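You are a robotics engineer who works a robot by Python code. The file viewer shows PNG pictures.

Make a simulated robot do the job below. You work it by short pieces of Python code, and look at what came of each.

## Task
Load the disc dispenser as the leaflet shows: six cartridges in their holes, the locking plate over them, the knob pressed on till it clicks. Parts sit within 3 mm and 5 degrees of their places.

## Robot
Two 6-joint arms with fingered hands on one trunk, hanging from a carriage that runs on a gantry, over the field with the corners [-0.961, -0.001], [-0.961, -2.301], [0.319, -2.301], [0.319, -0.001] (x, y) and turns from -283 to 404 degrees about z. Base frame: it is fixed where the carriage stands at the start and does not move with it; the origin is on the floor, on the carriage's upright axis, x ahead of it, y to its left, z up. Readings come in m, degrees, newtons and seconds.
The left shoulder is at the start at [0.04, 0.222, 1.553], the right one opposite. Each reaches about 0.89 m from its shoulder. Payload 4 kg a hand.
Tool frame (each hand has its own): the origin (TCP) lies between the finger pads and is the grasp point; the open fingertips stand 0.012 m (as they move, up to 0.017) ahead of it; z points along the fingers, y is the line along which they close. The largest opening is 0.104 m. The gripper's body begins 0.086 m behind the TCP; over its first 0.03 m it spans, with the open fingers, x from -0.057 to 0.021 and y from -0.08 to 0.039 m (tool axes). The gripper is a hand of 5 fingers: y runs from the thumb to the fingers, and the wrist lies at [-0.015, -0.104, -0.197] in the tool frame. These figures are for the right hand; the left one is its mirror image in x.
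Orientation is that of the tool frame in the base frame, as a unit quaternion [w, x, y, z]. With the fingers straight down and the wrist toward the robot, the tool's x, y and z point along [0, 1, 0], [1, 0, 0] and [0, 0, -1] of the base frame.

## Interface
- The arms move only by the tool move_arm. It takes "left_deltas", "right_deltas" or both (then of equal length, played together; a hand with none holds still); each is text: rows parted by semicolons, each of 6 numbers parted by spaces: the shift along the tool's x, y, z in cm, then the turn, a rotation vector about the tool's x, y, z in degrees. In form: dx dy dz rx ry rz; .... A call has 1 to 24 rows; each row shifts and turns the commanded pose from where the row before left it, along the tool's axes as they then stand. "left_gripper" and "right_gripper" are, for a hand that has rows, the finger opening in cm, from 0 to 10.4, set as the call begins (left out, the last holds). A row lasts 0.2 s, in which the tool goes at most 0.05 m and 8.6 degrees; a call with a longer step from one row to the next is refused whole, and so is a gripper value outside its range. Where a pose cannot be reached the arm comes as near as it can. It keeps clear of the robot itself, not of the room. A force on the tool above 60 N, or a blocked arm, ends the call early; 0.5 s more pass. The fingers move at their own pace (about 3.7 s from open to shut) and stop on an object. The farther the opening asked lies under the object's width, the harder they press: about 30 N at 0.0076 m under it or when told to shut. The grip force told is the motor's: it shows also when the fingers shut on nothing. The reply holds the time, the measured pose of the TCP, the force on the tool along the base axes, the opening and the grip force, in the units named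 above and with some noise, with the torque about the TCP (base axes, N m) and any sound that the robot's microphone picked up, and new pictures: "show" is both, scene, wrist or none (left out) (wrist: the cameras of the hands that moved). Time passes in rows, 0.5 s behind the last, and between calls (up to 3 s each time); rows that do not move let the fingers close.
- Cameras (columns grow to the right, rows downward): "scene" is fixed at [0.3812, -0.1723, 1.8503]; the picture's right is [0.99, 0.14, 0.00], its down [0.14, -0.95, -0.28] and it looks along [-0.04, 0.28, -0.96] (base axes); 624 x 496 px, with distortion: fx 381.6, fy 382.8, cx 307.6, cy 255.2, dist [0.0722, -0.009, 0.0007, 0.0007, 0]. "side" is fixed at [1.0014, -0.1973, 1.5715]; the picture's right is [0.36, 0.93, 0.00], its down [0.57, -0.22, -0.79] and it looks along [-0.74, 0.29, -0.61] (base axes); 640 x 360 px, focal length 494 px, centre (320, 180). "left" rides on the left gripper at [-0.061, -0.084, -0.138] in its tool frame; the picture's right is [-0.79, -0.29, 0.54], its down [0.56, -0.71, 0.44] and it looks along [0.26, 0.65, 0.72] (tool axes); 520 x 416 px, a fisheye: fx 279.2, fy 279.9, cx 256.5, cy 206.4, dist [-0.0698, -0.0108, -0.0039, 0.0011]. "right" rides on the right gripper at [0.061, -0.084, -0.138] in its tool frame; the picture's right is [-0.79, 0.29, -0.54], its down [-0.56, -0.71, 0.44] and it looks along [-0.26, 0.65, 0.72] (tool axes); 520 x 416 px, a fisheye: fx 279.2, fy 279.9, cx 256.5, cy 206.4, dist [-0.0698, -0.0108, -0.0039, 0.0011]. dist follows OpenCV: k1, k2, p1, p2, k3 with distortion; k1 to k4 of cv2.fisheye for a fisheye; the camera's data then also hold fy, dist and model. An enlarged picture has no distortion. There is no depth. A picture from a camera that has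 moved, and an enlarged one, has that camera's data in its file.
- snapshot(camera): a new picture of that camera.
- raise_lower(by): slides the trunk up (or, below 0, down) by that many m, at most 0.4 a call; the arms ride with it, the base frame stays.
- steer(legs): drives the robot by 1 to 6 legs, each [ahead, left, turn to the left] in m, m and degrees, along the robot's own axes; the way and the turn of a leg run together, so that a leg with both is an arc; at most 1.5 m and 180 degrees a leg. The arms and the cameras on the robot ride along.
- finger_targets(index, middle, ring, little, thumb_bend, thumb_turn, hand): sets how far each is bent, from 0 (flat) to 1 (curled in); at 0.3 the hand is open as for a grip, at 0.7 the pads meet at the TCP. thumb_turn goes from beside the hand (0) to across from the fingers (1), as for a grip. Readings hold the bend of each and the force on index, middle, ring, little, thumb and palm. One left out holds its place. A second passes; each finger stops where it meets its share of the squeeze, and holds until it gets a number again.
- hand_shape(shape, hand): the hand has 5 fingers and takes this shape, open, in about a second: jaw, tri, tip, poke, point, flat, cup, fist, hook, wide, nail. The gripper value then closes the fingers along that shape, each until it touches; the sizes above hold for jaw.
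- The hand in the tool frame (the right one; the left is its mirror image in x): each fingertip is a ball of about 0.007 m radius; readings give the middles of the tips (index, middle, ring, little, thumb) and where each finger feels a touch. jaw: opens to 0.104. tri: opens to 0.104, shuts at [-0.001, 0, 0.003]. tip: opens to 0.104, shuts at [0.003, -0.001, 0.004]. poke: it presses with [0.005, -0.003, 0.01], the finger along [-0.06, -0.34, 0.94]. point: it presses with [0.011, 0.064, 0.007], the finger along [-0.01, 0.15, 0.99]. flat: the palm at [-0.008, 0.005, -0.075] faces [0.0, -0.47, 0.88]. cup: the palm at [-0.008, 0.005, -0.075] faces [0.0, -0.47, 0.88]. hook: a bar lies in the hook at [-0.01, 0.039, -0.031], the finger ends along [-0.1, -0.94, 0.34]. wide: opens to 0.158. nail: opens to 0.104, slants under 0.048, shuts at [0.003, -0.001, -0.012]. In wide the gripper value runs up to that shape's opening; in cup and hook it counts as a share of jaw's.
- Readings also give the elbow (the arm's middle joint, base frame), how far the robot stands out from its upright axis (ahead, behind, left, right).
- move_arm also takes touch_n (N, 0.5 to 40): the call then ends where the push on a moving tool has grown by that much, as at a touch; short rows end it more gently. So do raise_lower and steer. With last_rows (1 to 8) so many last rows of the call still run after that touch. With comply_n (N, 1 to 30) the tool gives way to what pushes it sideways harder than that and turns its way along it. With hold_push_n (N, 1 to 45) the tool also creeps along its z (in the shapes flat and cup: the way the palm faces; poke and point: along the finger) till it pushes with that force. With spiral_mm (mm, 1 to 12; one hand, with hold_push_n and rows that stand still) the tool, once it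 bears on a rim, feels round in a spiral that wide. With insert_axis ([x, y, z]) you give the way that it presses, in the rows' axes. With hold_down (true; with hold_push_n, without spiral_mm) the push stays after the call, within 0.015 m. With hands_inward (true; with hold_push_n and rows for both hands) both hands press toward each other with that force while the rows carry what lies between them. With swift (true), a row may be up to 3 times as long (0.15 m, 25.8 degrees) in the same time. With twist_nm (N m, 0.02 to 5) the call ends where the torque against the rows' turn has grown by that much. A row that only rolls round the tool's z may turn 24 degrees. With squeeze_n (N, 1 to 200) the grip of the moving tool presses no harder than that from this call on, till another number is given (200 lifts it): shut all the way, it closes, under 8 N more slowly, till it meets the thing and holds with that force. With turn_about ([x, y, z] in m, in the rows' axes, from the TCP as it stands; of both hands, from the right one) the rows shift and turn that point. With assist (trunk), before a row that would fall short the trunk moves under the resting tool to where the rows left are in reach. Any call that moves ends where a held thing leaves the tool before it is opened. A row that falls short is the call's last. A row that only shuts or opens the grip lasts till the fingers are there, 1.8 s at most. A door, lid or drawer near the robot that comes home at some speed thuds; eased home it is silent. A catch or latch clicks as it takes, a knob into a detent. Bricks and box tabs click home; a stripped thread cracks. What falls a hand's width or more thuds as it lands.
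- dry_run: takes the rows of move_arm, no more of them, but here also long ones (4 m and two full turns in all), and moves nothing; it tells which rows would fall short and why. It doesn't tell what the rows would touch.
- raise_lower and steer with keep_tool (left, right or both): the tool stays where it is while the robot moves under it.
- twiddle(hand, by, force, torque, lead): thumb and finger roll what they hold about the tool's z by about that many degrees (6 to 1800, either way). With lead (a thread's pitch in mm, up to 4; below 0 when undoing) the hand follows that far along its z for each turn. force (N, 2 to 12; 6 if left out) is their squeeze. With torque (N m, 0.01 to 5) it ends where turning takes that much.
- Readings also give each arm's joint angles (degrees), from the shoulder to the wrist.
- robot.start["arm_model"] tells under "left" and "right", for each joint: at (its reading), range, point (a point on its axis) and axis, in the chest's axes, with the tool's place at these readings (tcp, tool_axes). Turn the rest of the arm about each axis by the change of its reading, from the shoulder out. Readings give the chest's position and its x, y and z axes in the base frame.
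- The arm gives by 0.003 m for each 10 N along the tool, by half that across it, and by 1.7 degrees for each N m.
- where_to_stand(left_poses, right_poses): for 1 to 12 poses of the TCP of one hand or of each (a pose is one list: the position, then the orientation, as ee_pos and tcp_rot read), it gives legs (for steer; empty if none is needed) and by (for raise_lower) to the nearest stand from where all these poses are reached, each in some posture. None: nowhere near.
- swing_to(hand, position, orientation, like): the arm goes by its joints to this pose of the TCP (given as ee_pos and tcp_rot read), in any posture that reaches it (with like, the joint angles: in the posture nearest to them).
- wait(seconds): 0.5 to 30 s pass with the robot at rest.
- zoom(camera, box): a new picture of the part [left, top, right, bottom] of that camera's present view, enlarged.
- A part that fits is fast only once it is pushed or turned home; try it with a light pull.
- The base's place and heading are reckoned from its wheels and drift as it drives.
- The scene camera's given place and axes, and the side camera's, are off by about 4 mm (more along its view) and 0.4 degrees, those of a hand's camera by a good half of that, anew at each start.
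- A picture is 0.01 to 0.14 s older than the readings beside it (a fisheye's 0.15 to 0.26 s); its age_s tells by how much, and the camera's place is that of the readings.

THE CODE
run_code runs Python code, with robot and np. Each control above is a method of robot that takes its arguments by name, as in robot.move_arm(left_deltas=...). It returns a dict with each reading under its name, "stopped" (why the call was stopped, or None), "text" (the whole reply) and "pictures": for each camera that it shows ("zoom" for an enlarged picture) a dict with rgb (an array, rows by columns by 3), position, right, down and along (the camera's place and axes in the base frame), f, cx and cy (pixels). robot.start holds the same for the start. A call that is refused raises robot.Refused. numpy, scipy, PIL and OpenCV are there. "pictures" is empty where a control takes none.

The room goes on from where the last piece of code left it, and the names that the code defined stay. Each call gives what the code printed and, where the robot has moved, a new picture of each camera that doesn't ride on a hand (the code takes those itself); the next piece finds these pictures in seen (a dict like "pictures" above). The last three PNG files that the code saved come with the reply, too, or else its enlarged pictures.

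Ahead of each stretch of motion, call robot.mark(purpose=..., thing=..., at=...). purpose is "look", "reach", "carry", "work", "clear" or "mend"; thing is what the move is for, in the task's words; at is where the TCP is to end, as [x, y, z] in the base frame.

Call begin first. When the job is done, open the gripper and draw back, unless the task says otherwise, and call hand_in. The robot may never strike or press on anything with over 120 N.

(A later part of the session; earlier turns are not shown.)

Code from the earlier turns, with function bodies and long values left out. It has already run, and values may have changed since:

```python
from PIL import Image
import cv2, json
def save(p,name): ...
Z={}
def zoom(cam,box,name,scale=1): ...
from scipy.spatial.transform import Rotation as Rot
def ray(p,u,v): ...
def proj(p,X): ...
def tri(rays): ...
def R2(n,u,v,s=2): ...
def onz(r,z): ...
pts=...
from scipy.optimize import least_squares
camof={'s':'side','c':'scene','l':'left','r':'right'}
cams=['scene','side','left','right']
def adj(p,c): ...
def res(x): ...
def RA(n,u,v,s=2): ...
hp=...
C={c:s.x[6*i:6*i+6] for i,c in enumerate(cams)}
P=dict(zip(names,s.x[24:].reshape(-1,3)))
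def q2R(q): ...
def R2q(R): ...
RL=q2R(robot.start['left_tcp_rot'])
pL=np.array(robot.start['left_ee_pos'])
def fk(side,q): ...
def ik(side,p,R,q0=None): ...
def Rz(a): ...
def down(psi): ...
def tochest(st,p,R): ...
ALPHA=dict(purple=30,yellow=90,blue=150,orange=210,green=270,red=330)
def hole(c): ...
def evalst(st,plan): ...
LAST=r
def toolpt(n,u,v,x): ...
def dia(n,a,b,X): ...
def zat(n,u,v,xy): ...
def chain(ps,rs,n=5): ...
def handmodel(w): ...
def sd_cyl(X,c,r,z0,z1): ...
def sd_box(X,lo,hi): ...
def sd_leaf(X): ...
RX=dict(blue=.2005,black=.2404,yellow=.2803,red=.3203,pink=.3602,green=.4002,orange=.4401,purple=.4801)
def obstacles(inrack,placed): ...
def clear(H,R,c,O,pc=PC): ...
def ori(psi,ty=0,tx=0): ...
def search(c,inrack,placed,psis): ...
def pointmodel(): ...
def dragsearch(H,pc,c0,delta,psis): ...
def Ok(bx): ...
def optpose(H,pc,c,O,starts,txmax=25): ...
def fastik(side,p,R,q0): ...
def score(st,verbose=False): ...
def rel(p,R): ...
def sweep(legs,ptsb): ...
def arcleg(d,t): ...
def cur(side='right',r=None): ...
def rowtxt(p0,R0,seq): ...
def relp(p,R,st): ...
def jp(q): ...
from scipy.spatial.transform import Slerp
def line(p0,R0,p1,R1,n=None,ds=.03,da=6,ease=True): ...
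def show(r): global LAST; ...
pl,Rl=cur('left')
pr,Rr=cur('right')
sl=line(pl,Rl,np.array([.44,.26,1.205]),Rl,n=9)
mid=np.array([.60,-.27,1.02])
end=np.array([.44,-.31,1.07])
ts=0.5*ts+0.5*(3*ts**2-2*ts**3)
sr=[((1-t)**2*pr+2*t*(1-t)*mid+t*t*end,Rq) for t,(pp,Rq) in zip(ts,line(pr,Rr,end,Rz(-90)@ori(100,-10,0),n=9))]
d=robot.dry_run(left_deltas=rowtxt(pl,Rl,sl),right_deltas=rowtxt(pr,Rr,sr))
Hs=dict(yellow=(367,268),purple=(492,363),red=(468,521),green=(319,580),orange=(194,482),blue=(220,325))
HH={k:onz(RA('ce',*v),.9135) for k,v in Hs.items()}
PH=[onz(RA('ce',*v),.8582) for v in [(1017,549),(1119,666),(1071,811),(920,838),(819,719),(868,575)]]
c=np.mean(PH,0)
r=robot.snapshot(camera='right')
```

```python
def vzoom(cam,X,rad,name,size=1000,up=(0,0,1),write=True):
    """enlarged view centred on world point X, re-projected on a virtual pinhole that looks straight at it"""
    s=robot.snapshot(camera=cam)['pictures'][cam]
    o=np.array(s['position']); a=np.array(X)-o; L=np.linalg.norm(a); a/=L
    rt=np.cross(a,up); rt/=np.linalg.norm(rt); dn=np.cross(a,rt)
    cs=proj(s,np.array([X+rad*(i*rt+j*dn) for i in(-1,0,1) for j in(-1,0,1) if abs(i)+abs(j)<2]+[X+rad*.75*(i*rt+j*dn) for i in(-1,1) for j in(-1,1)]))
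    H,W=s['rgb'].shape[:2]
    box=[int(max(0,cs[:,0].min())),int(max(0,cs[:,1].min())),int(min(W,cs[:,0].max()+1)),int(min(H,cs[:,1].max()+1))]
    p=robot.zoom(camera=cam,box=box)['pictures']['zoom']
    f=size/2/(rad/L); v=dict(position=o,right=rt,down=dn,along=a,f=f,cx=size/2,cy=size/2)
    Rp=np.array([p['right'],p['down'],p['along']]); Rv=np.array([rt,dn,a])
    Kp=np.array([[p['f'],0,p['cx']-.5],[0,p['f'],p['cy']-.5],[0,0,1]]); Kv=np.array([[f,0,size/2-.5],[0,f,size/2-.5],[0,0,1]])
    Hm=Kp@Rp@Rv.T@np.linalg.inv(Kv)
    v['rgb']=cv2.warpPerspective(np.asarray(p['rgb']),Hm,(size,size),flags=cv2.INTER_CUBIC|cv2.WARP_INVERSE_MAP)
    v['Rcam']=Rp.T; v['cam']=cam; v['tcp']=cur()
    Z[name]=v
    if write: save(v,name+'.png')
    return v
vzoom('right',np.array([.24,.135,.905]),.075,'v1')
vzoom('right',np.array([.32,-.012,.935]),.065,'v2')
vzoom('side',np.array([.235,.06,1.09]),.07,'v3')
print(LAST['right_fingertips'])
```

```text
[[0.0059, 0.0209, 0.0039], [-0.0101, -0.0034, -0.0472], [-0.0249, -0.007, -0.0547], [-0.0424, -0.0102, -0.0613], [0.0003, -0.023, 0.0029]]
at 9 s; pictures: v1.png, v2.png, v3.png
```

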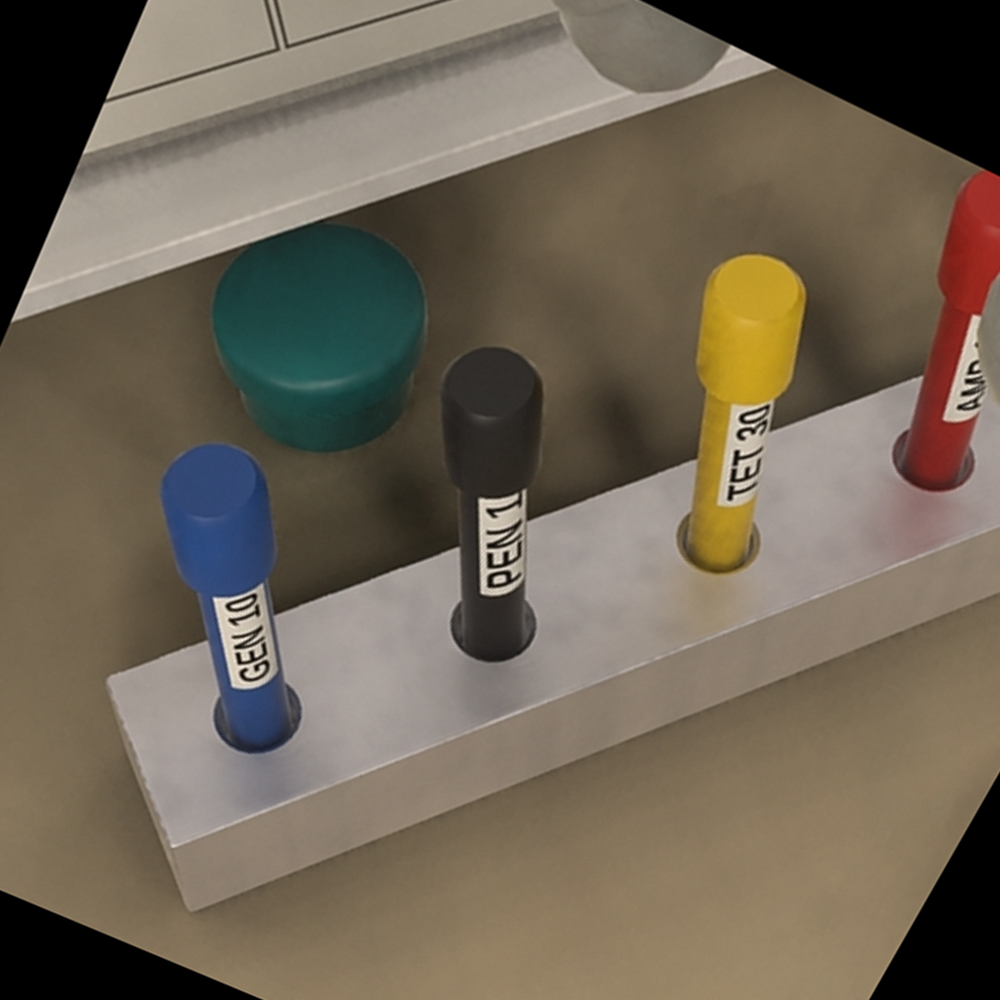

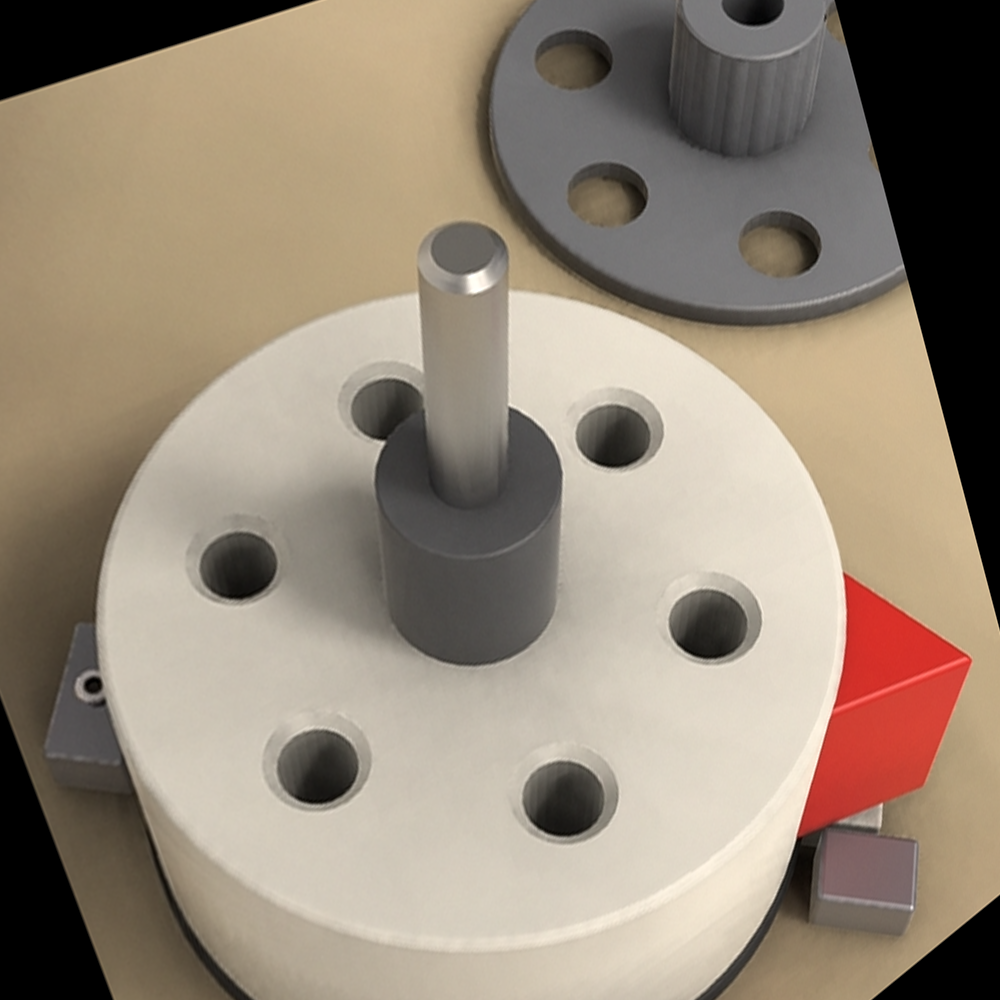

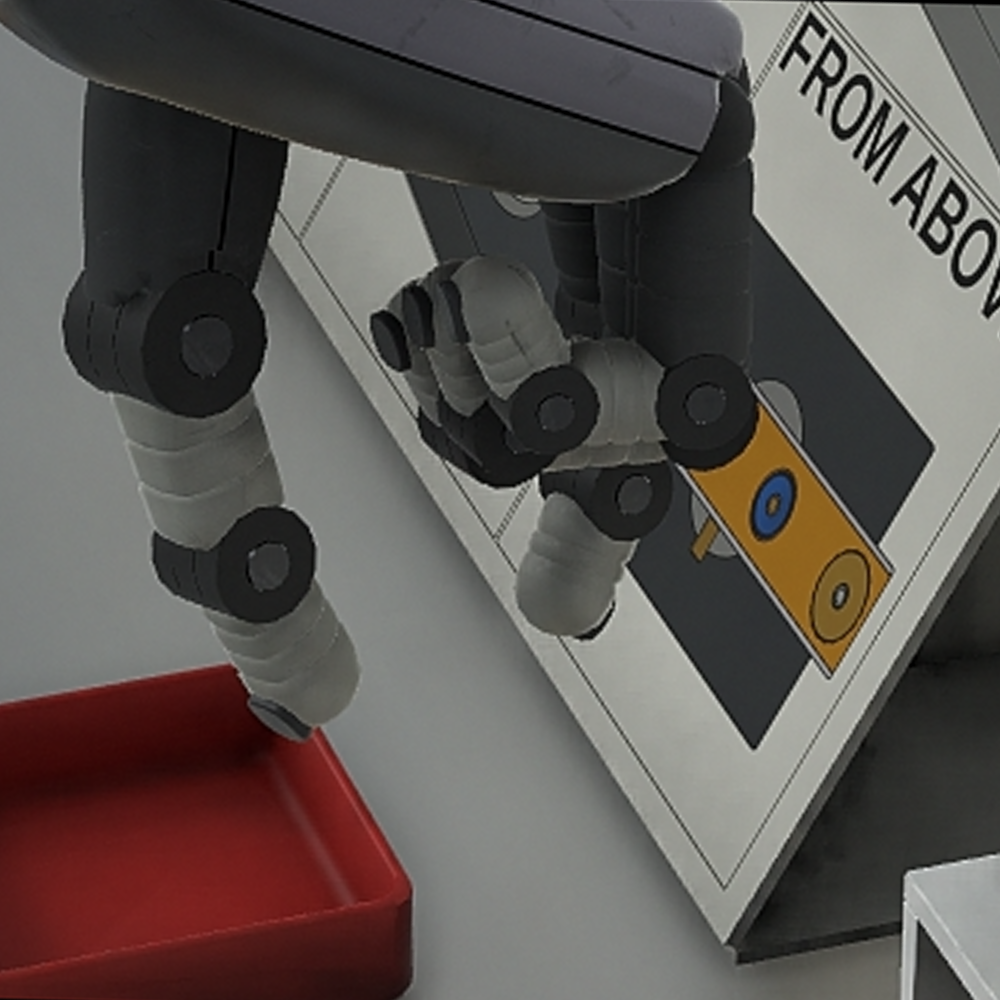

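```python
DC=np.array([0.3202,-0.0119]); ZT=.9135
def H3(c): return np.r_[hole(c),ZT]
def adjv(v,c):
    """c: shift and turn in the physical camera's axes"""
    Rm=v['Rcam'] if 'Rcam' in v else np.array([v['right'],v['down'],v['along']]).T
    q=dict(v); q['position']=np.array(v['position'])+Rm@c[:3]; Q=Rot.from_rotvec(Rm@c[3:]).as_matrix()
    for k in('right','down','along'): q[k]=Q@np.array(v[k])
    return q
def pnp(obs,prior=1e3):
    f=lambda c:np.r_[np.concatenate([(proj(adjv(Z[n],c),X)[0]-[u,v])/Z[n]['f']*np.linalg.norm(X-Z[n]['position'])*1000 for n,u,v,X in obs]),c/prior]
    s=least_squares(f,np.zeros(6),x_scale=1e-3); return s.x,s.fun[:-6].reshape(-1,2)
top=lambda c:np.array([RX[c],.1277,.9438])
OB1=[('v1',213,484,top('blue')),('v1',492,383,top('black')),('v1',755,289,top('yellow')),('v1',172,847,P['rack_fl']),('v1',258,716,top('blue')-[0,0,.066]),('v1',719,541,top('yellow')-[0,0,.066]),('v1',934,458,top('red')-[0,0,.066]),
('v2',463,248,np.r_[DC,.9904]),('v2',237,559,H3('yellow')),('v2',317,761,H3('blue')),('v2',565,793,H3('orange')),('v2',710,618,H3('green')),('v2',614,430,H3('red')),('v2',574,59,PH[0]),('v2',608,195,PH[5]),('v2',780,244,PH[4])]
c1,e=pnp(OB1); print(c1[:3]*1000,np.degrees(c1[3:])); print(e.T)
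Rm=Z['v1']['Rcam']; print('world',Rm@c1[:3]*1000,np.degrees(Rm@c1[3:]))
print('knob',tri([ray(adjv(Z['v1'],c1),320,303),RA('sa',698,420)]))
p,R=cur()
for i,(u,v) in ((0,(567,590)),(4,(305,675))):
    X=p+R@np.array(LAST['right_fingertips'][i]); print(X,proj(adjv(Z['v3'],C['side']),X),(u,v))
vzoom('right',p+R@np.array([.003,0,0]),.04,'v4',up=-R[:,2])
def draw(name,circles=(),pts_=(),c=None,out=None,lines=()):
    v=Z[name] if c is None else adjv(Z[name],c); im=np.ascontiguousarray(Z[name]['rgb']).copy()
    for X,r_ in circles:
        t=np.linspace(0,2*np.pi,49); uv=proj(v,X+r_*np.stack([np.cos(t),np.sin(t),0*t],1))-.5
        cv2.polylines(im,[np.int32(uv*8)],True,(0,255,0),1,cv2.LINE_AA,3)
    for X,r_ in pts_:
        uv=proj(v,X)[0]-.5; cv2.circle(im,tuple(int(a) for a in uv*8),int(8*r_*v['f']/np.linalg.norm(X-v['position'])),(255,0,255),1,cv2.LINE_AA,3)
    for a,b in lines:
        cv2.polylines(im,[np.int32((proj(v,np.array([a,b]))-.5)*8)],False,(0,255,255),1,cv2.LINE_AA,3)
    Image.fromarray(im).save((out or name)+'.png')
draw('v4',pts_=[(p+R@np.array(LAST['right_fingertips'][i]),.007) for i in(0,4)])
```

```text
[-0.3152  1.6041 -1.4918] [-0.5164  0.4609  0.4584]
[[-0.0807  0.0019  0.1816  0.3216 -0.2083 -0.2586 -0.2451  0.0427  0.0354  0.0637 -0.0017  0.0464  0.0353 -0.0212 -0.0507  0.1304]
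 [-0.2031  0.0728  0.1473 -0.2127 -0.0946 -0.0307  0.2188  0.3683  0.0359 -0.032  -0.0805 -0.1601 -0.1865  0.0846 -0.0912 -0.1044]]
world [ 0.5527 -2.1285  0.2488] [ 0.1354 -0.1612 -0.8031]
knob (array([0.2386, 0.1987, 0.8775]), [0.4, 0.4])
[0.2304 0.0799 1.0641] [[570.1772 611.2302]] (567, 590)
[0.2423 0.0373 1.0662] [[311.0719 692.1672]] (305, 675)
at 9 s; pictures: v4.png
```

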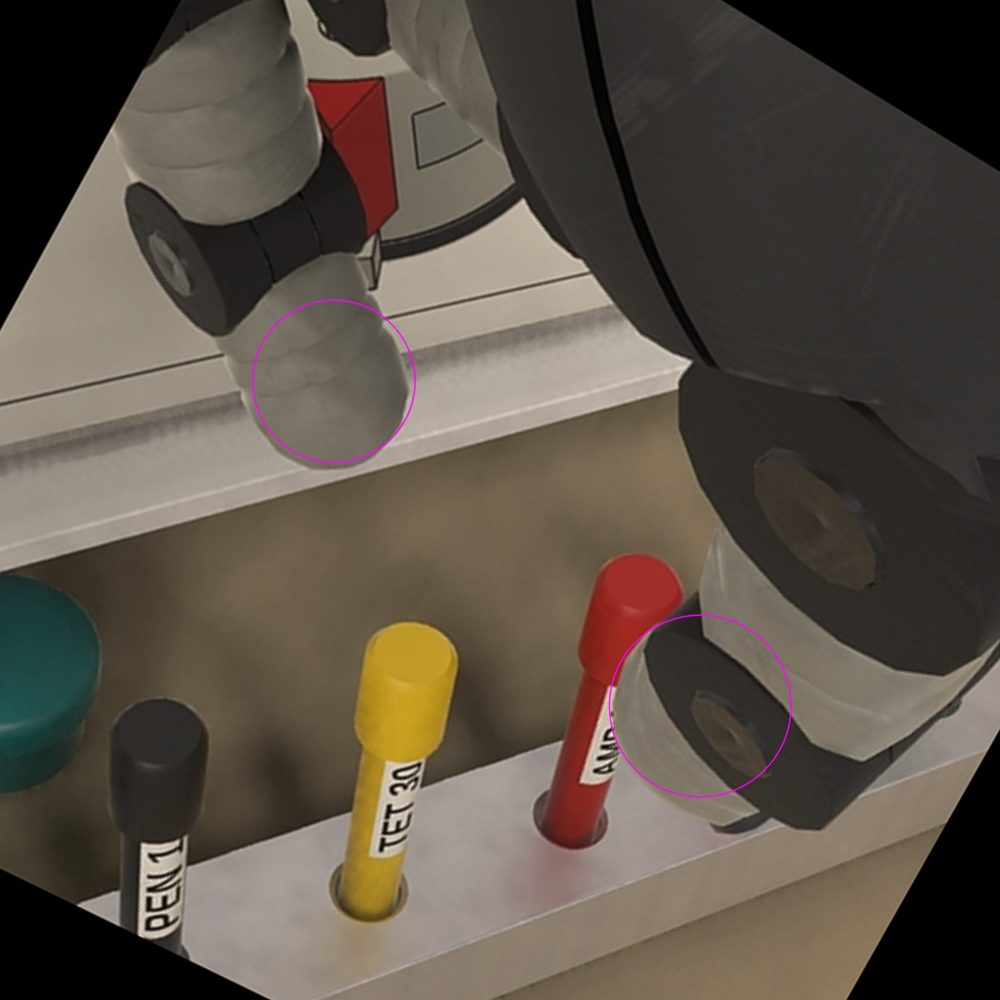

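```python
PAR0=dict(rx=.2005,ry=.1277,sp=.03995,ra=0,zr=.8778,zc=.9438,dx=.3202,dy=-.0119,dr=.033,da=0,zt=.9135,zs=.9904,px=.4591,py=-.0418,pa=np.radians(77.87),zp=.8582,zh=.8858)
order=list(RX)
def model(m):
    D={}
    for i,c in enumerate(order):
        xy=[m['rx']+i*m['sp'],m['ry']+(i-3.5)*m['sp']*m['ra']]; D[c]=np.r_[xy,m['zc']]; D[c+'_h']=np.r_[xy,m['zr']]
    for c,a in ALPHA.items():
        a=np.radians(a)+m['da']; D['h_'+c]=np.array([m['dx']+m['dr']*np.cos(a),m['dy']+m['dr']*np.sin(a),m['zt']])
    D['spindle']=np.array([m['dx'],m['dy'],m['zs']]); D['hub']=np.array([m['px'],m['py'],m['zh']])
    for i in range(6):
        a=m['pa']-i*np.pi/3; D['p%d'%i]=np.array([m['px']+m['dr']*np.cos(a),m['py']+m['dr']*np.sin(a),m['zp']])
    return D
OBS=[(n,u/2,v/2,k,.6) for k in pts if k not in hp for n,u,v in pts[k]]
OBS+=[('ce',v[0]/2,v[1]/2,'h_'+k,.6) for k,v in Hs.items()]+[('ce',u/2,v/2,'p%d'%i,.6) for i,(u,v) in enumerate([(1017,549),(1119,666),(1071,811),(920,838),(819,719),(868,575)])]+[('ce',982/2,675/2,'hub',.6)]
OBS+=[('sf',u/2,v/2,'h_'+k,.6) for k,(u,v) in dict(red=(558,383),green=(457,321),orange=(489,230)).items()]
OBS+=[(n,u,v,k,1.3) for (n,u,v,_),k in zip(OB1,['blue','black','yellow','rack_fl','blue_h','yellow_h','red_h','spindle','h_yellow','h_blue','h_orange','h_green','h_red','p0','p5','p4'])]
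OBS+=[('v1',320,303,'knob',2),('sa',698/2,420/2,'knob',2),('ca',627/2,312/2,'knob',2)]
FT=np.array(LAST['right_fingertips']); FL=np.array(robot.start['left_fingertips'])
# (view,u,v,point in odom frame, after drive?, sigma)
p,R=cur()
TOBS=[('v4',327,386,p+R@FT[0],True,3),('v3',567,590,p+R@FT[0],True,3),('v3',305,675,p+R@FT[4],True,5),
      ('se',872/2,635/2,pL+RL@FL[0],False,1.5),('cd',888/2,903/2,pL+RL@FL[0],False,1.5),('se',655/2,448/2,pL+RL@FL[4],False,2),('cd',470/2,818/2,pL+RL@FL[4],False,2)]
FREE=['rack_fl','rack_fr','rack_br','rack_fr_bot','shelf_fr','knob']; P['knob']=np.array([.239,.1987,.8775])
def camname(n): return Z[n].get('cam') or camof[n[0]]
PIV=np.array([.3,.05,0])
def o2w(X,D): return (np.array(X)-PIV)@Rz(np.degrees(D[2])).T+PIV+[D[0],D[1],0]
def viewW(n,C,D):
    v=adjv(Z[n],C[camname(n)])
    if Z[n].get('cam') in('left','right'):
        Q=Rz(np.degrees(D[2])); v['position']=o2w(v['position'],D)
        for k in('right','down','along'): v[k]=Q@v[k]
    return v
sig={'scene':[.003,.003,.006]+[np.radians(.3)]*3,'side':[.003,.003,.006]+[np.radians(.3)]*3,'left':[.0015,.0015,.0025]+[np.radians(.2)]*3,'right':[.0015,.0015,.0025]+[np.radians(.2)]*3}
def unpack(x):
    return {c:x[6*i:6*i+6] for i,c in enumerate(cams)},x[24:27],dict(zip(PAR0,x[27:27+len(PAR0)])),dict(zip(FREE,x[27+len(PAR0):].reshape(-1,3)))
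def res2(x):
    C,D,m,F=unpack(x); M=model(m); M.update(F); V={n:viewW(n,C,D) for n in set(o[0] for o in OBS+TOBS)}
    out=[(proj(V[n],M[k])[0]-[u,v])/s for n,u,v,k,s in OBS]+[(proj(V[n],o2w(X,D) if a else X)[0]-[u,v])/s for n,u,v,X,a,s in TOBS]
    return np.concatenate(out+[C[c]/sig[c] for c in cams]+[D/[.02,.02,.03]])
def BA(verbose=True):
    global C,DO,MP,M
    s=least_squares(res2,np.r_[np.concatenate([C[c] for c in cams]),0,0,-.014,list(PAR0.values()),np.concatenate([P[k] for k in FREE])],x_scale=1e-3,loss='soft_l1',f_scale=2)
    C,DO,MP,F=unpack(s.x); M=model(MP); M.update(F)
    for c in cams: print(c,C[c][:3]*1000,np.degrees(C[c][3:]))
    print('odom',DO[:2]*1000,np.degrees(DO[2]),'rms',np.sqrt(np.mean(s.fun**2))); print({k:round(float(v),5) for k,v in MP.items()},F['knob'],F['shelf_fr'])
    e=s.fun[:2*(len(OBS)+len(TOBS))].reshape(-1,2)
    if verbose:
        for o,ee in zip(OBS+TOBS,e):
            if np.abs(ee).max()>2 or len(o)==6: print(o[0],o[3],ee)
BA()
```

```text
scene [-174.0955 -157.8494 -532.3659] [ 0.2487 -0.2998  0.5579]
side [  61.1832 -122.01   -418.5245] [0.001  0.5874 0.2282]
left [-287.5534  146.0797 -139.0241] [-0.2751  0.241   0.8621]
right [  -1.3362  -17.1795 -124.0849] [-0.5773  0.8448  1.0855]
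odom [-274.9676  154.7945] 0.24741177239899967 rms 72.16451968209498
{'rx': -0.09971, 'ry': 0.32505, 'sp': 0.06798, 'ra': -0.00634, 'zr': 0.74414, 'zc': 0.85658, 'dx': 0.10222, 'dy': 0.08752, 'dr': 0.05639, 'da': -0.00938, 'zt': 0.8038, 'zs': 0.93565, 'px': 0.33812, 'py': 0.0358, 'pa': 1.34912, 'zp': 0.70842, 'zh': 0.75572} [-0.0341  0.4479  0.7443] [0.5035 0.4088 0.8351]
sc rack_fr_bot [-2.0514  0.5541]
cb rack_fr_bot [ 0.5049 -2.8224]
cb shelf_fr [-0.1495  2.6597]
cc spindle [-2.0108 -0.3778]
ra hub [ -4.8068 -13.2762]
ra p0 [-1.5182  2.9191]
ra p1 [-19.5042   9.1967]
ra p2 [-25.9916   0.8993]
ra p4 [  2.5664 -31.354 ]
ra p5 [ 15.7658 -19.6814]
v2 spindle [-3.3325  0.0582]
v2 h_red [ 1.8329 -2.2583]
v4 [0.2304 0.0799 1.0641] [5.5544 1.0359]
v3 [0.2304 0.0799 1.0641] [-9.2795  9.8457]
v3 [0.2423 0.0373 1.0662] [16.7314 -1.4777]
se [0.5967 0.3018 1.1991] [ 359.7803 -323.9586]
cd [0.5967 0.3018 1.1991] [  12.5803 -690.9136]
se [0.4803 0.3121 1.2007] [ 283.6847 -253.5573]
cd [0.4803 0.3121 1.2007] [   8.4919 -519.0689]
at 9 s; pictures: none, as the robot has not moved
```

```python
Z['se']=robot.zoom(camera='side',box=[470,0,640,160])['pictures']['zoom']; Z['cd']=robot.zoom(camera='scene',box=[340,0,490,145])['pictures']['zoom']
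C={c:np.zeros(6) for c in cams}
BA()
p,R=cur(); print('tcp shift',(o2w(p,DO)-p)*1000)
Image.new('RGB',(8,8)).save('t.png')
```

```text
scene [-1.6376  3.6683 -6.85  ] [ 0.1126 -0.1377  0.3739]
side [ 0.5761  2.9924 -3.6999] [-0.0416  0.4577  0.1794]
left [-0.3223 -1.9197  3.1833] [0.2314 0.124  0.0499]
right [-0.7011  0.9437  1.4311] [-0.0604  0.1128  0.1863]
odom [ 1.5633 -3.137 ] -0.7843161952155078 rms 0.8366098942087101
{'rx': 0.20085, 'ry': 0.12899, 'sp': 0.04018, 'ra': -0.00363, 'zr': 0.87302, 'zc': 0.9398, 'dx': 0.32077, 'dy': -0.0115, 'dr': 0.03322, 'da': -0.00563, 'zt': 0.90905, 'zs': 0.98735, 'px': 0.46046, 'py': -0.04189, 'pa': 1.35578, 'zp': 0.85286, 'zh': 0.88108} [0.2394 0.2012 0.8728] [0.5574 0.179  0.9272]
cb rack_fr_bot [ 0.4808 -2.4519]
cb shelf_fr [-0.4599  3.2879]
v4 [0.2304 0.0799 1.0641] [-0.3346 -4.7068]
v3 [0.2304 0.0799 1.0641] [-4.7515  4.232 ]
v3 [0.2423 0.0373 1.0662] [-2.4928  1.3667]
se [0.5967 0.3018 1.1991] [0.0109 0.8987]
cd [0.5967 0.3018 1.1991] [ 0.6345 -0.7918]
se [0.4803 0.3121 1.2007] [0.34  1.238]
cd [0.4803 0.3121 1.2007] [1.5733 0.0261]
tcp shift [ 1.7059 -2.2975  0.    ]
at 9 s; pictures: t.png
```

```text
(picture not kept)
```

```python
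def RD_(D): return Rot.from_rotvec(D[3:]).as_matrix()
PIV=np.array([.3,.05,1.0])
def o2w(X,D): return (np.array(X)-PIV)@RD_(D).T+PIV+D[:3]
def w2o(X,D): return (np.array(X)-PIV-D[:3])@RD_(D)+PIV
def viewW(n,C,D):
    v=adjv(Z[n],C[camname(n)])
    if Z[n].get('cam') in('left','right'):
        Q=RD_(D); v['position']=o2w(v['position'],D)
        for k in('right','down','along'): v[k]=Q@v[k]
    return v
def unpack(x):
    return {c:x[6*i:6*i+6] for i,c in enumerate(cams)},x[24:30],dict(zip(PAR0,x[30:30+len(PAR0)])),dict(zip(FREE,x[30+len(PAR0):].reshape(-1,3)))
def res2(x):
    C,D,m,F=unpack(x); M=model(m); M.update(F); V={n:viewW(n,C,D) for n in set(o[0] for o in OBS+TOBS)}
    out=[(proj(V[n],M[k])[0]-[u,v])/s for n,u,v,k,s in OBS]+[(proj(V[n],o2w(X,D) if a else X)[0]-[u,v])/s for n,u,v,X,a,s in TOBS]
    return np.concatenate(out+[C[c]/sig[c] for c in cams]+[D/[.02,.02,.003,.003,.003,.03],[(m['sp']-.04)/.00003,(m['dr']-.033)/.00005]])
def BA(verbose=True):
    global C,DO,MP,M
    s=least_squares(res2,np.r_[np.concatenate([C[c] for c in cams]),0,0,0,0,0,-.014,list(PAR0.values()),np.concatenate([P[k] for k in FREE])],x_scale=1e-3)
    C,DO,MP,F=unpack(s.x); M=model(MP); M.update(F)
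    for c in cams: print(c,C[c][:3]*1000,np.degrees(C[c][3:]))
    print('odom',DO[:3]*1000,np.degrees(DO[3:]),'rms',np.sqrt(np.mean(s.fun**2))); print({k:round(float(v),5) for k,v in MP.items()},F['knob'],F['shelf_fr'])
    e=s.fun[:2*(len(OBS)+len(TOBS))].reshape(-1,2)
    if verbose:
        for o,ee in zip(OBS+TOBS,e):
            if np.abs(ee).max()>2 or len(o)==6: print(o[0],o[3],ee)
TOBS=[o if o[4] else o[:5]+(5,) for o in TOBS]
OBS=[o if o[0] not in('ra','la') else o[:4]+(1.5,) for o in OBS]
BA()
print('blue in odom',w2o(M['blue'],DO),'hole',w2o(M['h_blue'],DO))
def curW(): p,R=cur(); return o2w(p,DO),RD_(DO)@R
p,R=curW()
for nm,a,b,x0 in [('i_dip',(171,262),(632,492),[.006,.028,-.01,.008]),('t_ip',(730,732),(268,567),[0,-.036,-.02,.009]),('t_mcp',(816,517),(205,346),[.003,-.044,-.055,.011])]:
    f=lambda x:np.r_[proj(viewW('v4',C,DO),p+R@(x[:3]+[x[3],0,0]))[0]-a,proj(viewW('v3',C,DO),p+R@(x[:3]-[x[3],0,0]))[0]-b]
    print(nm,least_squares(f,x0,x_scale=1e-3).x)
for nm,uv,x in [('l_pip',(706,404),-.054),('l_dip',(553,410),-.051),('r_dip_low',(500,488),-.027),('m_dip',(450,455),-.01)]:
    o,d=ray(viewW('v3',C,DO),*uv); o=R.T@(o-p); d=R.T@d; print(nm,o+d*(x-o[0])/d[0])
```

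```text
scene [-0.4008  4.3303 -4.9975] [ 0.105  -0.1869  0.1948]
side [ 1.1469  1.8375 -1.9042] [-0.0715  0.3597  0.0359]
left [ 0.5677 -1.8798  1.9028] [ 0.1837  0.022  -0.1689]
right [-0.0331  1.0195  1.7299] [-0.077  -0.0052  0.2091]
odom [ 2.8189 -4.0903  1.3272] [-0.0195 -0.0033 -0.6051] rms 0.7575569717633471
{'rx': 0.20194, 'ry': 0.12751, 'sp': 0.04001, 'ra': -0.00068, 'zr': 0.87522, 'zc': 0.94183, 'dx': 0.32187, 'dy': -0.01248, 'dr': 0.03303, 'da': -0.00196, 'zt': 0.91125, 'zs': 0.98941, 'px': 0.46101, 'py': -0.0423, 'pa': 1.35933, 'zp': 0.85521, 'zh': 0.88324} [0.24   0.1992 0.8748] [0.5567 0.1782 0.9292]
sc rack_fr_bot [-2.0538  0.7615]
cb rack_fr_bot [ 0.7081 -2.3376]
cb shelf_fr [-0.7766  2.331 ]
v4 [0.2304 0.0799 1.0641] [-1.2252 -3.8928]
v3 [0.2304 0.0799 1.0641] [-3.4035  4.4076]
v3 [0.2423 0.0373 1.0662] [-1.8665  1.5053]
se [0.5967 0.3018 1.1991] [0.6049 0.7369]
cd [0.5967 0.3018 1.1991] [ 0.5301 -0.4371]
se [0.4803 0.3121 1.2007] [0.6944 0.8148]
cd [0.4803 0.3121 1.2007] [ 0.8735 -0.3261]
blue in odom [0.1983 0.1306 0.9405] hole [0.2909 0.0081 0.9099]
i_dip [-0.0182  0.0005 -0.0404  0.0441]
t_ip [-0.0104 -0.0406 -0.031   0.0249]
t_mcp [-0.0105 -0.0492 -0.0663  0.0312]
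l_pip [-0.054   0.0164 -0.0464]
l_dip [-0.051  -0.0047 -0.0497]
r_dip_low [-0.027  -0.002  -0.0302]
m_dip [-0.01   -0.0013 -0.0294]
at 9 s; pictures: none, as the robot has not moved
```

```python
def handmodel(w):
    ws=[.014,.031,.1]
    def L(*a): a=np.array(a,float); return np.array([np.interp(w,ws,a[:,i]) for i in range(3)])
    H={}
    H['index']=chain([[.012,.026,-.077],L([.008,.032,-.033],[.008,.035,-.033],[.011,.041,-.037]),L([.006,.022,-.009],[.0065,.028,-.009],[.011,.050,-.013]),L([.0053,.0125,.004],[.0059,.021,.004],[.0104,.0574,.004])],[.011,.0105,.009,.007])
    H['thumb']=chain([[.008,-.032,-.094],L([.004,-.041,-.054],[.004,-.0446,-.055],[.004,-.046,-.053]),L([.001,-.030,-.019],[.001,-.036,-.02],[.001,-.056,-.02]),L([.0003,-.0145,.003],[.0003,-.023,.003],[0,-.059,.001])],[.018,.013,.0105,.008])
    H['middle']=chain([[-.009,.029,-.078],[-.01,.028,-.033],[-.01,.003,-.031],[-.01,-.0034,-.047]],[.011,.011,.0095,.007])
    H['ring']=chain([[-.03,.025,-.081],[-.028,.022,-.038],[-.026,-.002,-.039],[-.025,-.007,-.055]],[.011,.0105,.009,.007])
    H['little']=chain([[-.048,.02,-.087],[-.045,.0165,-.047],[-.043,-.005,-.049],[-.042,-.01,-.061]],[.0105,.0095,.0085,.007])
    H['palm']=sum([chain([[x,.022,-.084],[x,-.04,-.122]],[.016,.018],6) for x in (.007,-.01,-.026,-.043)],[])
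    H['wrist']=chain([[-.015,-.055,-.13],[-.015,-.075,-.158],[-.015,-.104,-.197]],[.038,.045,.062],3)
    H['cam']=chain([[.061,-.084,-.138],[.068,-.10,-.157]],[.017,.019],2)
    lab=sum([[k]*len(v) for k,v in H.items()],[]); return np.array(sum(H.values(),[])),lab
PC=np.array([.0029,-.0008,.0035])
al=list(RX)
def wo(*a): return [k for k in al if k not in a]
search('blue',al,[],range(60,121,10))
search('yellow',wo('blue'),['blue'],range(120,161,10))
search('purple',wo('blue','yellow'),['blue','yellow'],range(80,111,10))
b3=['blue','yellow','purple']
search('green',wo(*b3),b3,range(10,51,10))
search('red',wo(*b3),b3,range(20,71,10))
search('red',wo(*b3,'green'),b3+['green'],range(40,81,10))
search('orange',wo(*b3),b3,range(110,161,10))
search('orange',wo(*b3,'green'),b3+['green'],range(110,141,10))
search('green',wo(*b3,'orange'),b3+['orange'],range(10,61,10))
search('green',wo(*b3,'orange','red'),b3+['orange','red'],range(-10,31,10))
```

```text
blue []
   (7.1, 13.5, 60, -30, 0, 'spindle', 'ring') -10.4
   (7.1, 14.0, 70, -30, 0, 'spindle', 'ring') -6.9
   (7.1, 13.3, 80, -30, 0, 'collar', 'thumb') -2.2
   (7.4, 9.6, 90, -20, 0, 'spindle', 'ring') 2.8
   (7.2, 8.8, 100, 0, 10, 'collar', 'thumb') 7.0
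   (6.3, 7.9, 110, 0, 20, 'spindle', 'thumb') 4.4
   (5.2, 7.1, 120, -10, 20, 'spindle', 'thumb') 1.9
yellow ['blue']
   (4.2, 5.6, 120, 20, 10, 'collar', 'thumb') -3.0
   (6.5, 7.6, 130, 10, 10, 'collar', 'thumb') 2.1
   (7.1, 7.1, 140, 0, 0, 'r_black', 'index') 7.1
   (3.4, 5.6, 150, -20, -20, 'r_black', 'index') 2.6
   (0.5, 3.0, 160, -30, -20, 'r_red', 'thumb') -0.8
purple ['blue', 'yellow']
   (7.7, 8.2, 80, 10, 0, 'collar', 'thumb') 7.2
   (8.0, 10.9, 90, 0, 0, 'collar', 'thumb') 10.9
   (7.7, 9.1, 100, 10, 0, 'p_yellow', 'index') 7.4
   (6.2, 7.1, 110, 30, 0, 'p_yellow', 'index') 3.2
green ['blue', 'yellow', 'purple']
   (0.3, 2.0, 10, 30, -10, 'r_pink', 'thumb') -0.4
   (4.2, 6.4, 20, -20, 20, 'r_orange', 'index') 3.2
   (7.6, 7.6, 30, 0, 0, 'r_pink', 'thumb') 7.6
   (6.9, 8.5, 40, 10, -10, 'collar', 'index') 6.5
   (5.8, 9.2, 50, 20, -20, 'collar', 'index') 2.6
red ['blue', 'yellow', 'purple']
   (6.0, 6.8, 20, 0, -10, 'collar', 'thumb') 4.2
   (8.0, 8.9, 30, 0, 0, 'r_pink', 'index') 8.9
   (7.7, 9.1, 40, 10, 0, 'p_purple', 'index') 7.4
   (6.0, 6.6, 50, 20, 0, 'p_purple', 'index') 3.2
   (3.3, 5.7, 60, 0, -30, 'p_purple', 'index') -0.6
   (1.8, 4.2, 70, 0, -30, 'p_purple', 'index') -3.6
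red ['blue', 'yellow', 'purple', 'green']
   (1.3, 3.7, 40, 0, 30, 'r_pink', 'middle') -3.4
   (1.9, 3.8, 50, 10, 20, 'p_green', 'thumb') -1.2
   (3.1, 4.0, 60, 30, 0, 'r_pink', 'ring') -0.6
   (1.8, 4.2, 70, 0, -30, 'p_purple', 'index') -3.6
   (0.7, 3.7, 80, 20, -30, 'p_purple', 'index') -4.8
orange ['blue', 'yellow', 'purple']
   (3.1, 4.0, 110, -30, 0, 'p_blue', 'index') -10.8
   (5.8, 6.7, 120, -30, 0, 'p_blue', 'index') -10.4
   (6.1, 8.8, 130, -10, 20, 'r_green', 'index') -6.9
   (4.7, 9.4, 140, -30, -30, 'r_green', 'index') -2.2
   (4.3, 7.6, 150, -30, -30, 'r_green', 'index') 2.6
   (2.0, 5.6, 160, -40, -30, 'r_green', 'index') -0.8
orange ['blue', 'yellow', 'purple', 'green']
   (3.1, 4.0, 110, -30, 0, 'p_blue', 'index') -10.8
   (3.8, 4.4, 120, -20, 0, 'p_green', 'thumb') -10.4
   (1.8, 4.5, 130, -10, 30, 'p_green', 'thumb') -6.9
   (0.8, 3.5, 140, -10, 30, 'p_green', 'thumb') -3.3
green ['blue', 'yellow', 'purple', 'orange']
   (5.6, 8.8, 10, 0, 30, 'r_pink', 'thumb') -0.4
   (6.6, 7.5, 20, 30, 0, 'r_pink', 'thumb') 3.2
   (7.7, 9.5, 30, 10, 0, 'r_pink', 'thumb') 7.6
   (6.9, 8.5, 40, 10, -10, 'collar', 'index') 6.5
   (5.8, 9.2, 50, 20, -20, 'collar', 'index') 2.6
   (4.9, 7.9, 60, 20, -30, 'spindle', 'index') -3.1
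green ['blue', 'yellow', 'purple', 'orange', 'red']
   (2.1, 5.1, -10, 20, 30, 'p_orange', 'thumb') -2.4
   (1.3, 3.8, 0, 30, 20, 'p_red', 'index') -2.4
   (0.2, 1.9, 10, 30, -10, 'p_red', 'index') -3.6
   (-0.4, 1.8, 20, 20, -20, 'p_red', 'index') -4.8
   (1.0, 3.4, 30, 0, -30, 'p_red', 'index') -4.5
at 9 s; pictures: none, as the robot has not moved
```

```python
def toO(c,R,pc):
    """world pose of the point pc -> odom TCP pose"""
    return w2o(np.array(c)-R@pc,DO),RD_(DO).T@R
def ptW(pc=None):
    p,R=curW(); return p+R@(PC if pc is None else pc),R
def plan(wps,pc=None,ds=.025,da=5.5,blend=.03,ease=True,n=None):
    pc=PC if pc is None else pc
    c0,R0=ptW(pc); Ps=[c0]+[np.array(w[0],float) for w in wps]; Rs=[R0]+[w[1] for w in wps]
    L=[max(np.linalg.norm(b-a)/ds,np.degrees(Rot.from_matrix(A.T@B).magnitude())/da,1e-3) for a,b,A,B in zip(Ps,Ps[1:],Rs,Rs[1:])]
    S=np.r_[0,np.cumsum(L)]; sl=Slerp(S,Rot.from_matrix(Rs)); Ps=np.array(Ps)
    lin=lambda s:np.array([np.interp(s,S,Ps[:,i]) for i in range(3)])
    def pos(s):
        for k in range(1,len(S)-1):
            b=min(blend/ds,L[k-1]/2,L[k]/2)
            if abs(s-S[k])<b:
                t=(s-S[k]+b)/(2*b); return (1-t)**2*lin(S[k]-b)+2*t*(1-t)*Ps[k]+t*t*lin(S[k]+b)
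        return lin(s)
    n=n or int(np.ceil(S[-1])); t=np.arange(1,n+1)/n
    if ease and n>2: t=0.4*t+0.6*(3*t**2-2*t**3)
    return [(pos(min(s,S[-1])),sl(min(s,S[-1])).as_matrix()) for s in t*S[-1]]
def go(wps,pc=None,still=0,ds=.025,da=5.5,blend=.03,ease=True,n=None,dry=True,**kw):
    pc=PC if pc is None else pc
    seq=[toO(c,R,pc) for c,R in plan(wps,pc,ds,da,blend,ease,n)]
    txt=rowtxt(*cur(),seq)+'; 0 0 0 0 0 0'*still
    if dry:
        d=robot.dry_run(right_deltas=txt)
        if 'short' in d['text']: raise RuntimeError(d['text'])
    r=robot.move_arm(right_deltas=txt,**kw); brief(r)
    c,R=ptW(pc); print('   at',c,'err mm',np.round((c-wps[-1][0])*1000,1),'deg',np.round(np.degrees(Rot.from_matrix(R@wps[-1][1].T).as_rotvec()),2))
    return r
def brief(r):
    global LAST; LAST=r
    ex={k:r[k] for k in r if k not in robot.start and 'allow a turn' not in k}
    print('t',r['time_s'],'stop',r['stopped'],'F',r['right_force'],'w',r['right_width'],'grip',r['right_grip_force'],'ff',r['right_finger forces'],'z',r['chest position'][2],ex)
def mark(purpose,thing,c,R,pc=None): robot.mark(purpose=purpose,thing=thing,at=[round(float(v),4) for v in toO(c,R,PC if pc is None else pc)[0]])
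UP=np.array([0,0,1.])
Rb=ori(95,-12,0)
mark('reach','blue cartridge',M['blue']-.008*UP,Rb)
go([(M['blue']+.05*UP,Rb),(M['blue']+.018*UP,Rb)])
def lookpre(c,tag):
    p,R=curW(); FT=np.array(LAST['right_fingertips']); po,Ro=cur()
    for cam,nm in(('right',tag+'r'),('side',tag+'s')):
        X=M[c]-.015*UP
        vzoom(cam,w2o(X,DO) if cam=='right' else X,.065,nm)
        drawW(nm,circles=[(M[c],.006),(M[c+'_h'],.0067)],pts_=[(p+R@FT[0],.007),(p+R@FT[4],.0078)])
def drawW(name,**kw):
    Z['_w']=viewW(name,C,DO); draw('_w',out=name,**kw)
lookpre('blue','b0')
```

```text
t 10.8 stop None F [0.1, 0.1, -0.1] w 0.0313 grip 0.2 ff [0.0, 0.0, 0.0, 0.0, 0.0, 0.1] z 1.5533 {}
   at [0.2021 0.1291 0.9601] err mm [0.1 1.5 0.2] deg [-0.05  0.04  0.16]
at 11 s; pictures: scene, side, b0r.png, b0s.png
```

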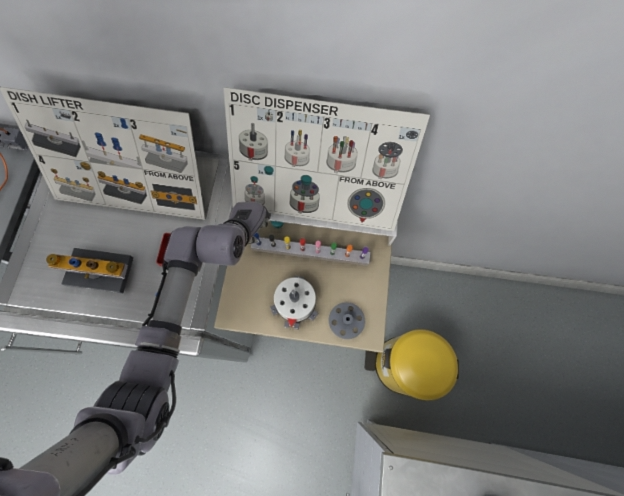

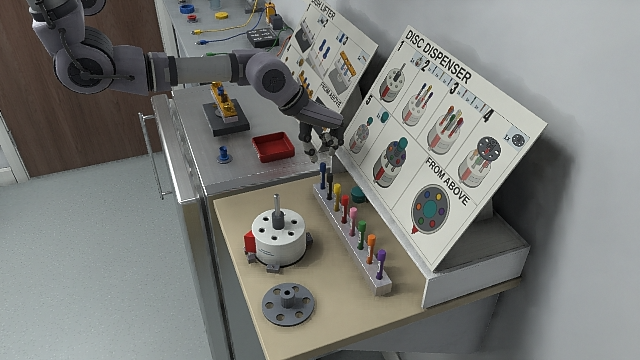

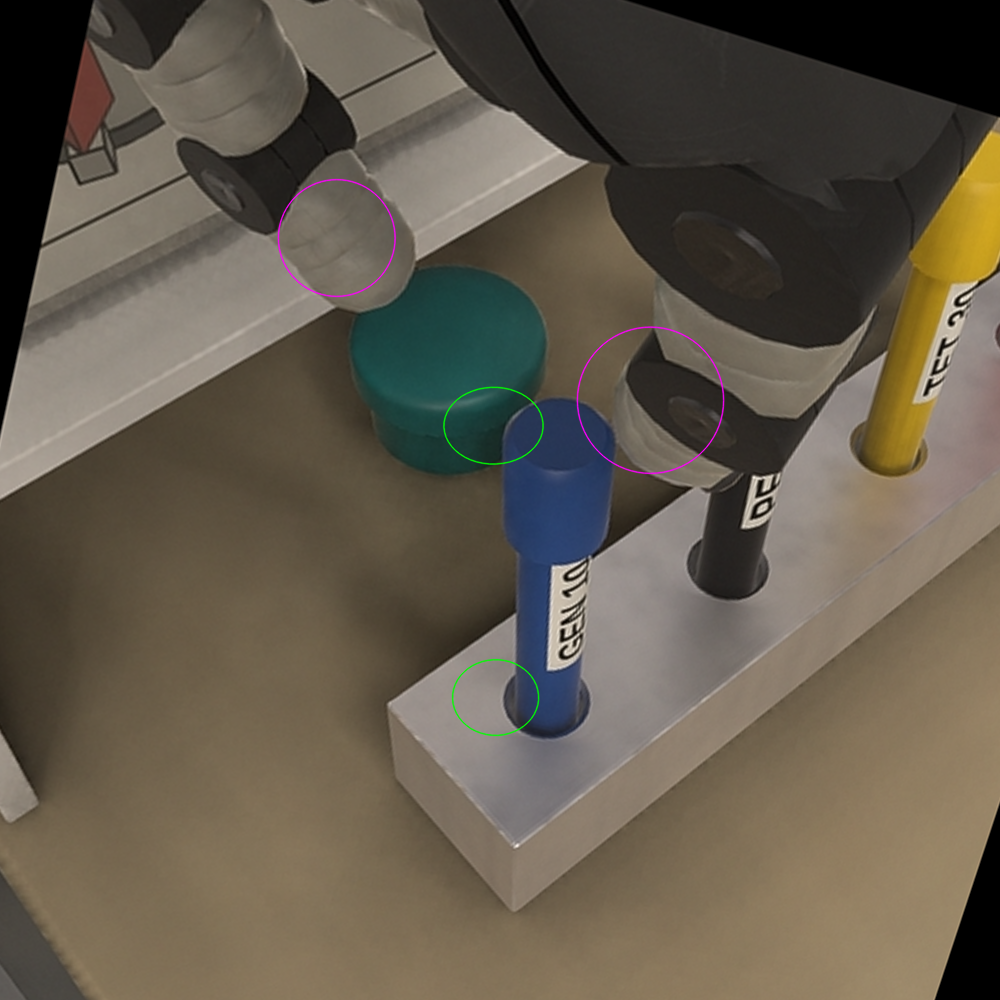

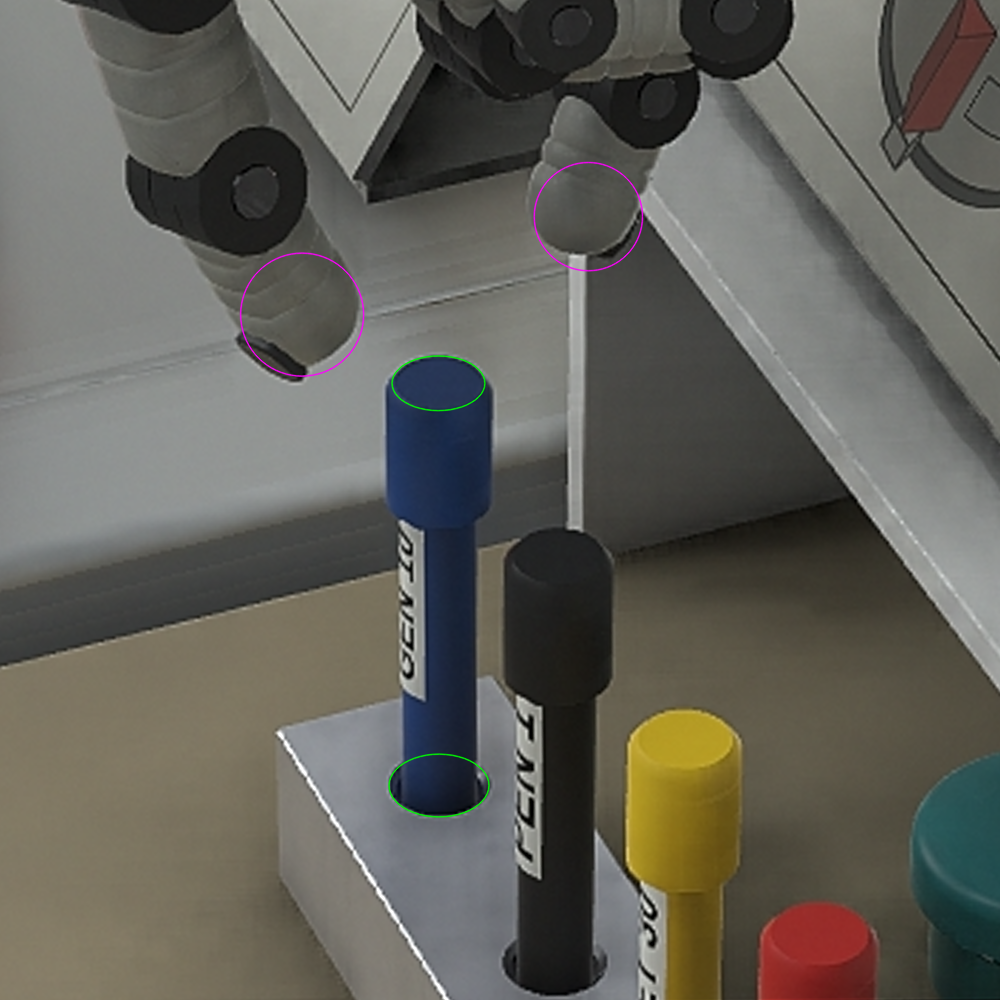

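```python
for n in ('v1','v2','v4','b0r'):
    v=Z[n]; p,R=v['tcp']; print(n,R.T@(v['position']-p),(R.T@v['Rcam']).T.ravel())
s=robot.snapshot(camera='right'); print(s['text']); v=s['pictures']['right']; p,R=cur(); print(R.T@(v['position']-p),v['age_s']); save(v,'t1.png')
vv=adjv(v,C['right']); print(proj(vv,w2o(M['blue'],DO)),proj(vv,p+R@np.array(LAST['right_fingertips'][0])))
z=zoom('right',[180,200,300,350],'t2',2); print({a:b for a,b in z.items() if a!='rgb'})
vv=adjv(z,C['right']); print(2*proj(vv,w2o(M['blue'],DO)),2*proj(vv,p+R@np.array(LAST['right_fingertips'][0])))
print(LAST['text'])
```

```text
v1 [ 0.0608 -0.084  -0.1375] [-0.7888  0.2877 -0.5432 -0.558  -0.706   0.4362 -0.258   0.6472  0.7174]
v2 [ 0.0608 -0.084  -0.1375] [-0.7888  0.2877 -0.5432 -0.558  -0.706   0.4362 -0.258   0.6472  0.7174]
v4 [ 0.0608 -0.084  -0.1375] [-0.7888  0.2877 -0.5432 -0.558  -0.706   0.4362 -0.258   0.6472  0.7174]
b0r [ 0.0603 -0.0859 -0.1385] [-0.7896  0.2888 -0.5413 -0.5571 -0.7073  0.4352 -0.2571  0.6451  0.7195]
taken
[ 0.0603 -0.0859 -0.1385] 0.229
[[226.3679 265.1595]] [[251.7116 229.9029]]
{'position': array([0.1218, 0.0389, 1.0858]), 'right': array([0.628, 0.354, 0.693]), 'down': array([ 0.703 , -0.6401, -0.31  ]), 'along': array([ 0.3338,  0.6818, -0.6509]), 'f': 834.1, 'cx': 319.7, 'cy': 19.4, 'age_s': 0.229}
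[[455.1864 397.1296]] [[610.7043 179.2936]]
time_s: 10.8
left_ee_pos: [-0.3305, 0.0748, 1.2051]
left_tcp_rot: [0.0, 0.013, 1.0, 0.0]
left_force: [-0.9, -0.7, 0.4]
left_torque: [0.01, 0.0, -0.02]
left_width: 0.1037
left_grip_force: 0.0
left_shape: jaw
left_bend: [0.3, 0.3, 0.3, 0.3, 0.3, 0.98]
left_finger forces: [0.0, 0.0, 0.1, 0.0, 0.0, 0.0]
left_fingertips: [[-0.0108, 0.058, 0.0034], [0.0107, 0.0596, 0.0042], [0.0306, 0.0596, -0.0004], [0.055, 0.0552, -0.0179], [-0.0005, -0.0584, 0.0018]]
left_joint angles: [3.9, -3.2, 0.0, 130.1, -2.7, -97.0, -2.1]
left_elbow: [-0.2808, -0.2737, 1.2099]
right_ee_pos: [0.2004, 0.1331, 0.9628]
right_tcp_rot: [0.104, -0.05, 0.993, 0.005]
right_force: [0.1, 0.1, -0.1]
right_torque: [0.0, -0.02, -0.01]
right_width: 0.0313
right_grip_force: 0.2
right_shape: tip
right_bend: [0.59, 0.93, 0.95, 0.96, 0.58, 1.0]
right_finger forces: [0.0, 0.0, 0.0, 0.0, 0.0, 0.1]
right_fingertips: [[0.0059, 0.0209, 0.0039], [-0.0101, -0.0034, -0.0472], [-0.0249, -0.007, -0.0547], [-0.0424, -0.0102, -0.0613], [0.0003, -0.023, 0.0029]]
right_joint angles: [4.9, -4.0, 0.0, 79.1, -11.7, -46.1, -7.0]
right_elbow: [0.1212, -0.2767, 1.212]
right joints allow a turn about the tool's z of: [120.0, -110.0]
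trunk travel left (down, up): [-0.726, 0.074]
robot x, y, heading: [-0.0806, -0.3751, 88.5]
stands out: [0.558, 0.094, 0.324, 0.312]
chest position: [-0.0801, -0.3724, 1.5533]
chest axes: [[0.0259, 0.9997, 0.0], [-0.9997, 0.0259, 0.0], [0.0, 0.0, 1.0]]
at 11 s; pictures: t1.png, t2.png
```

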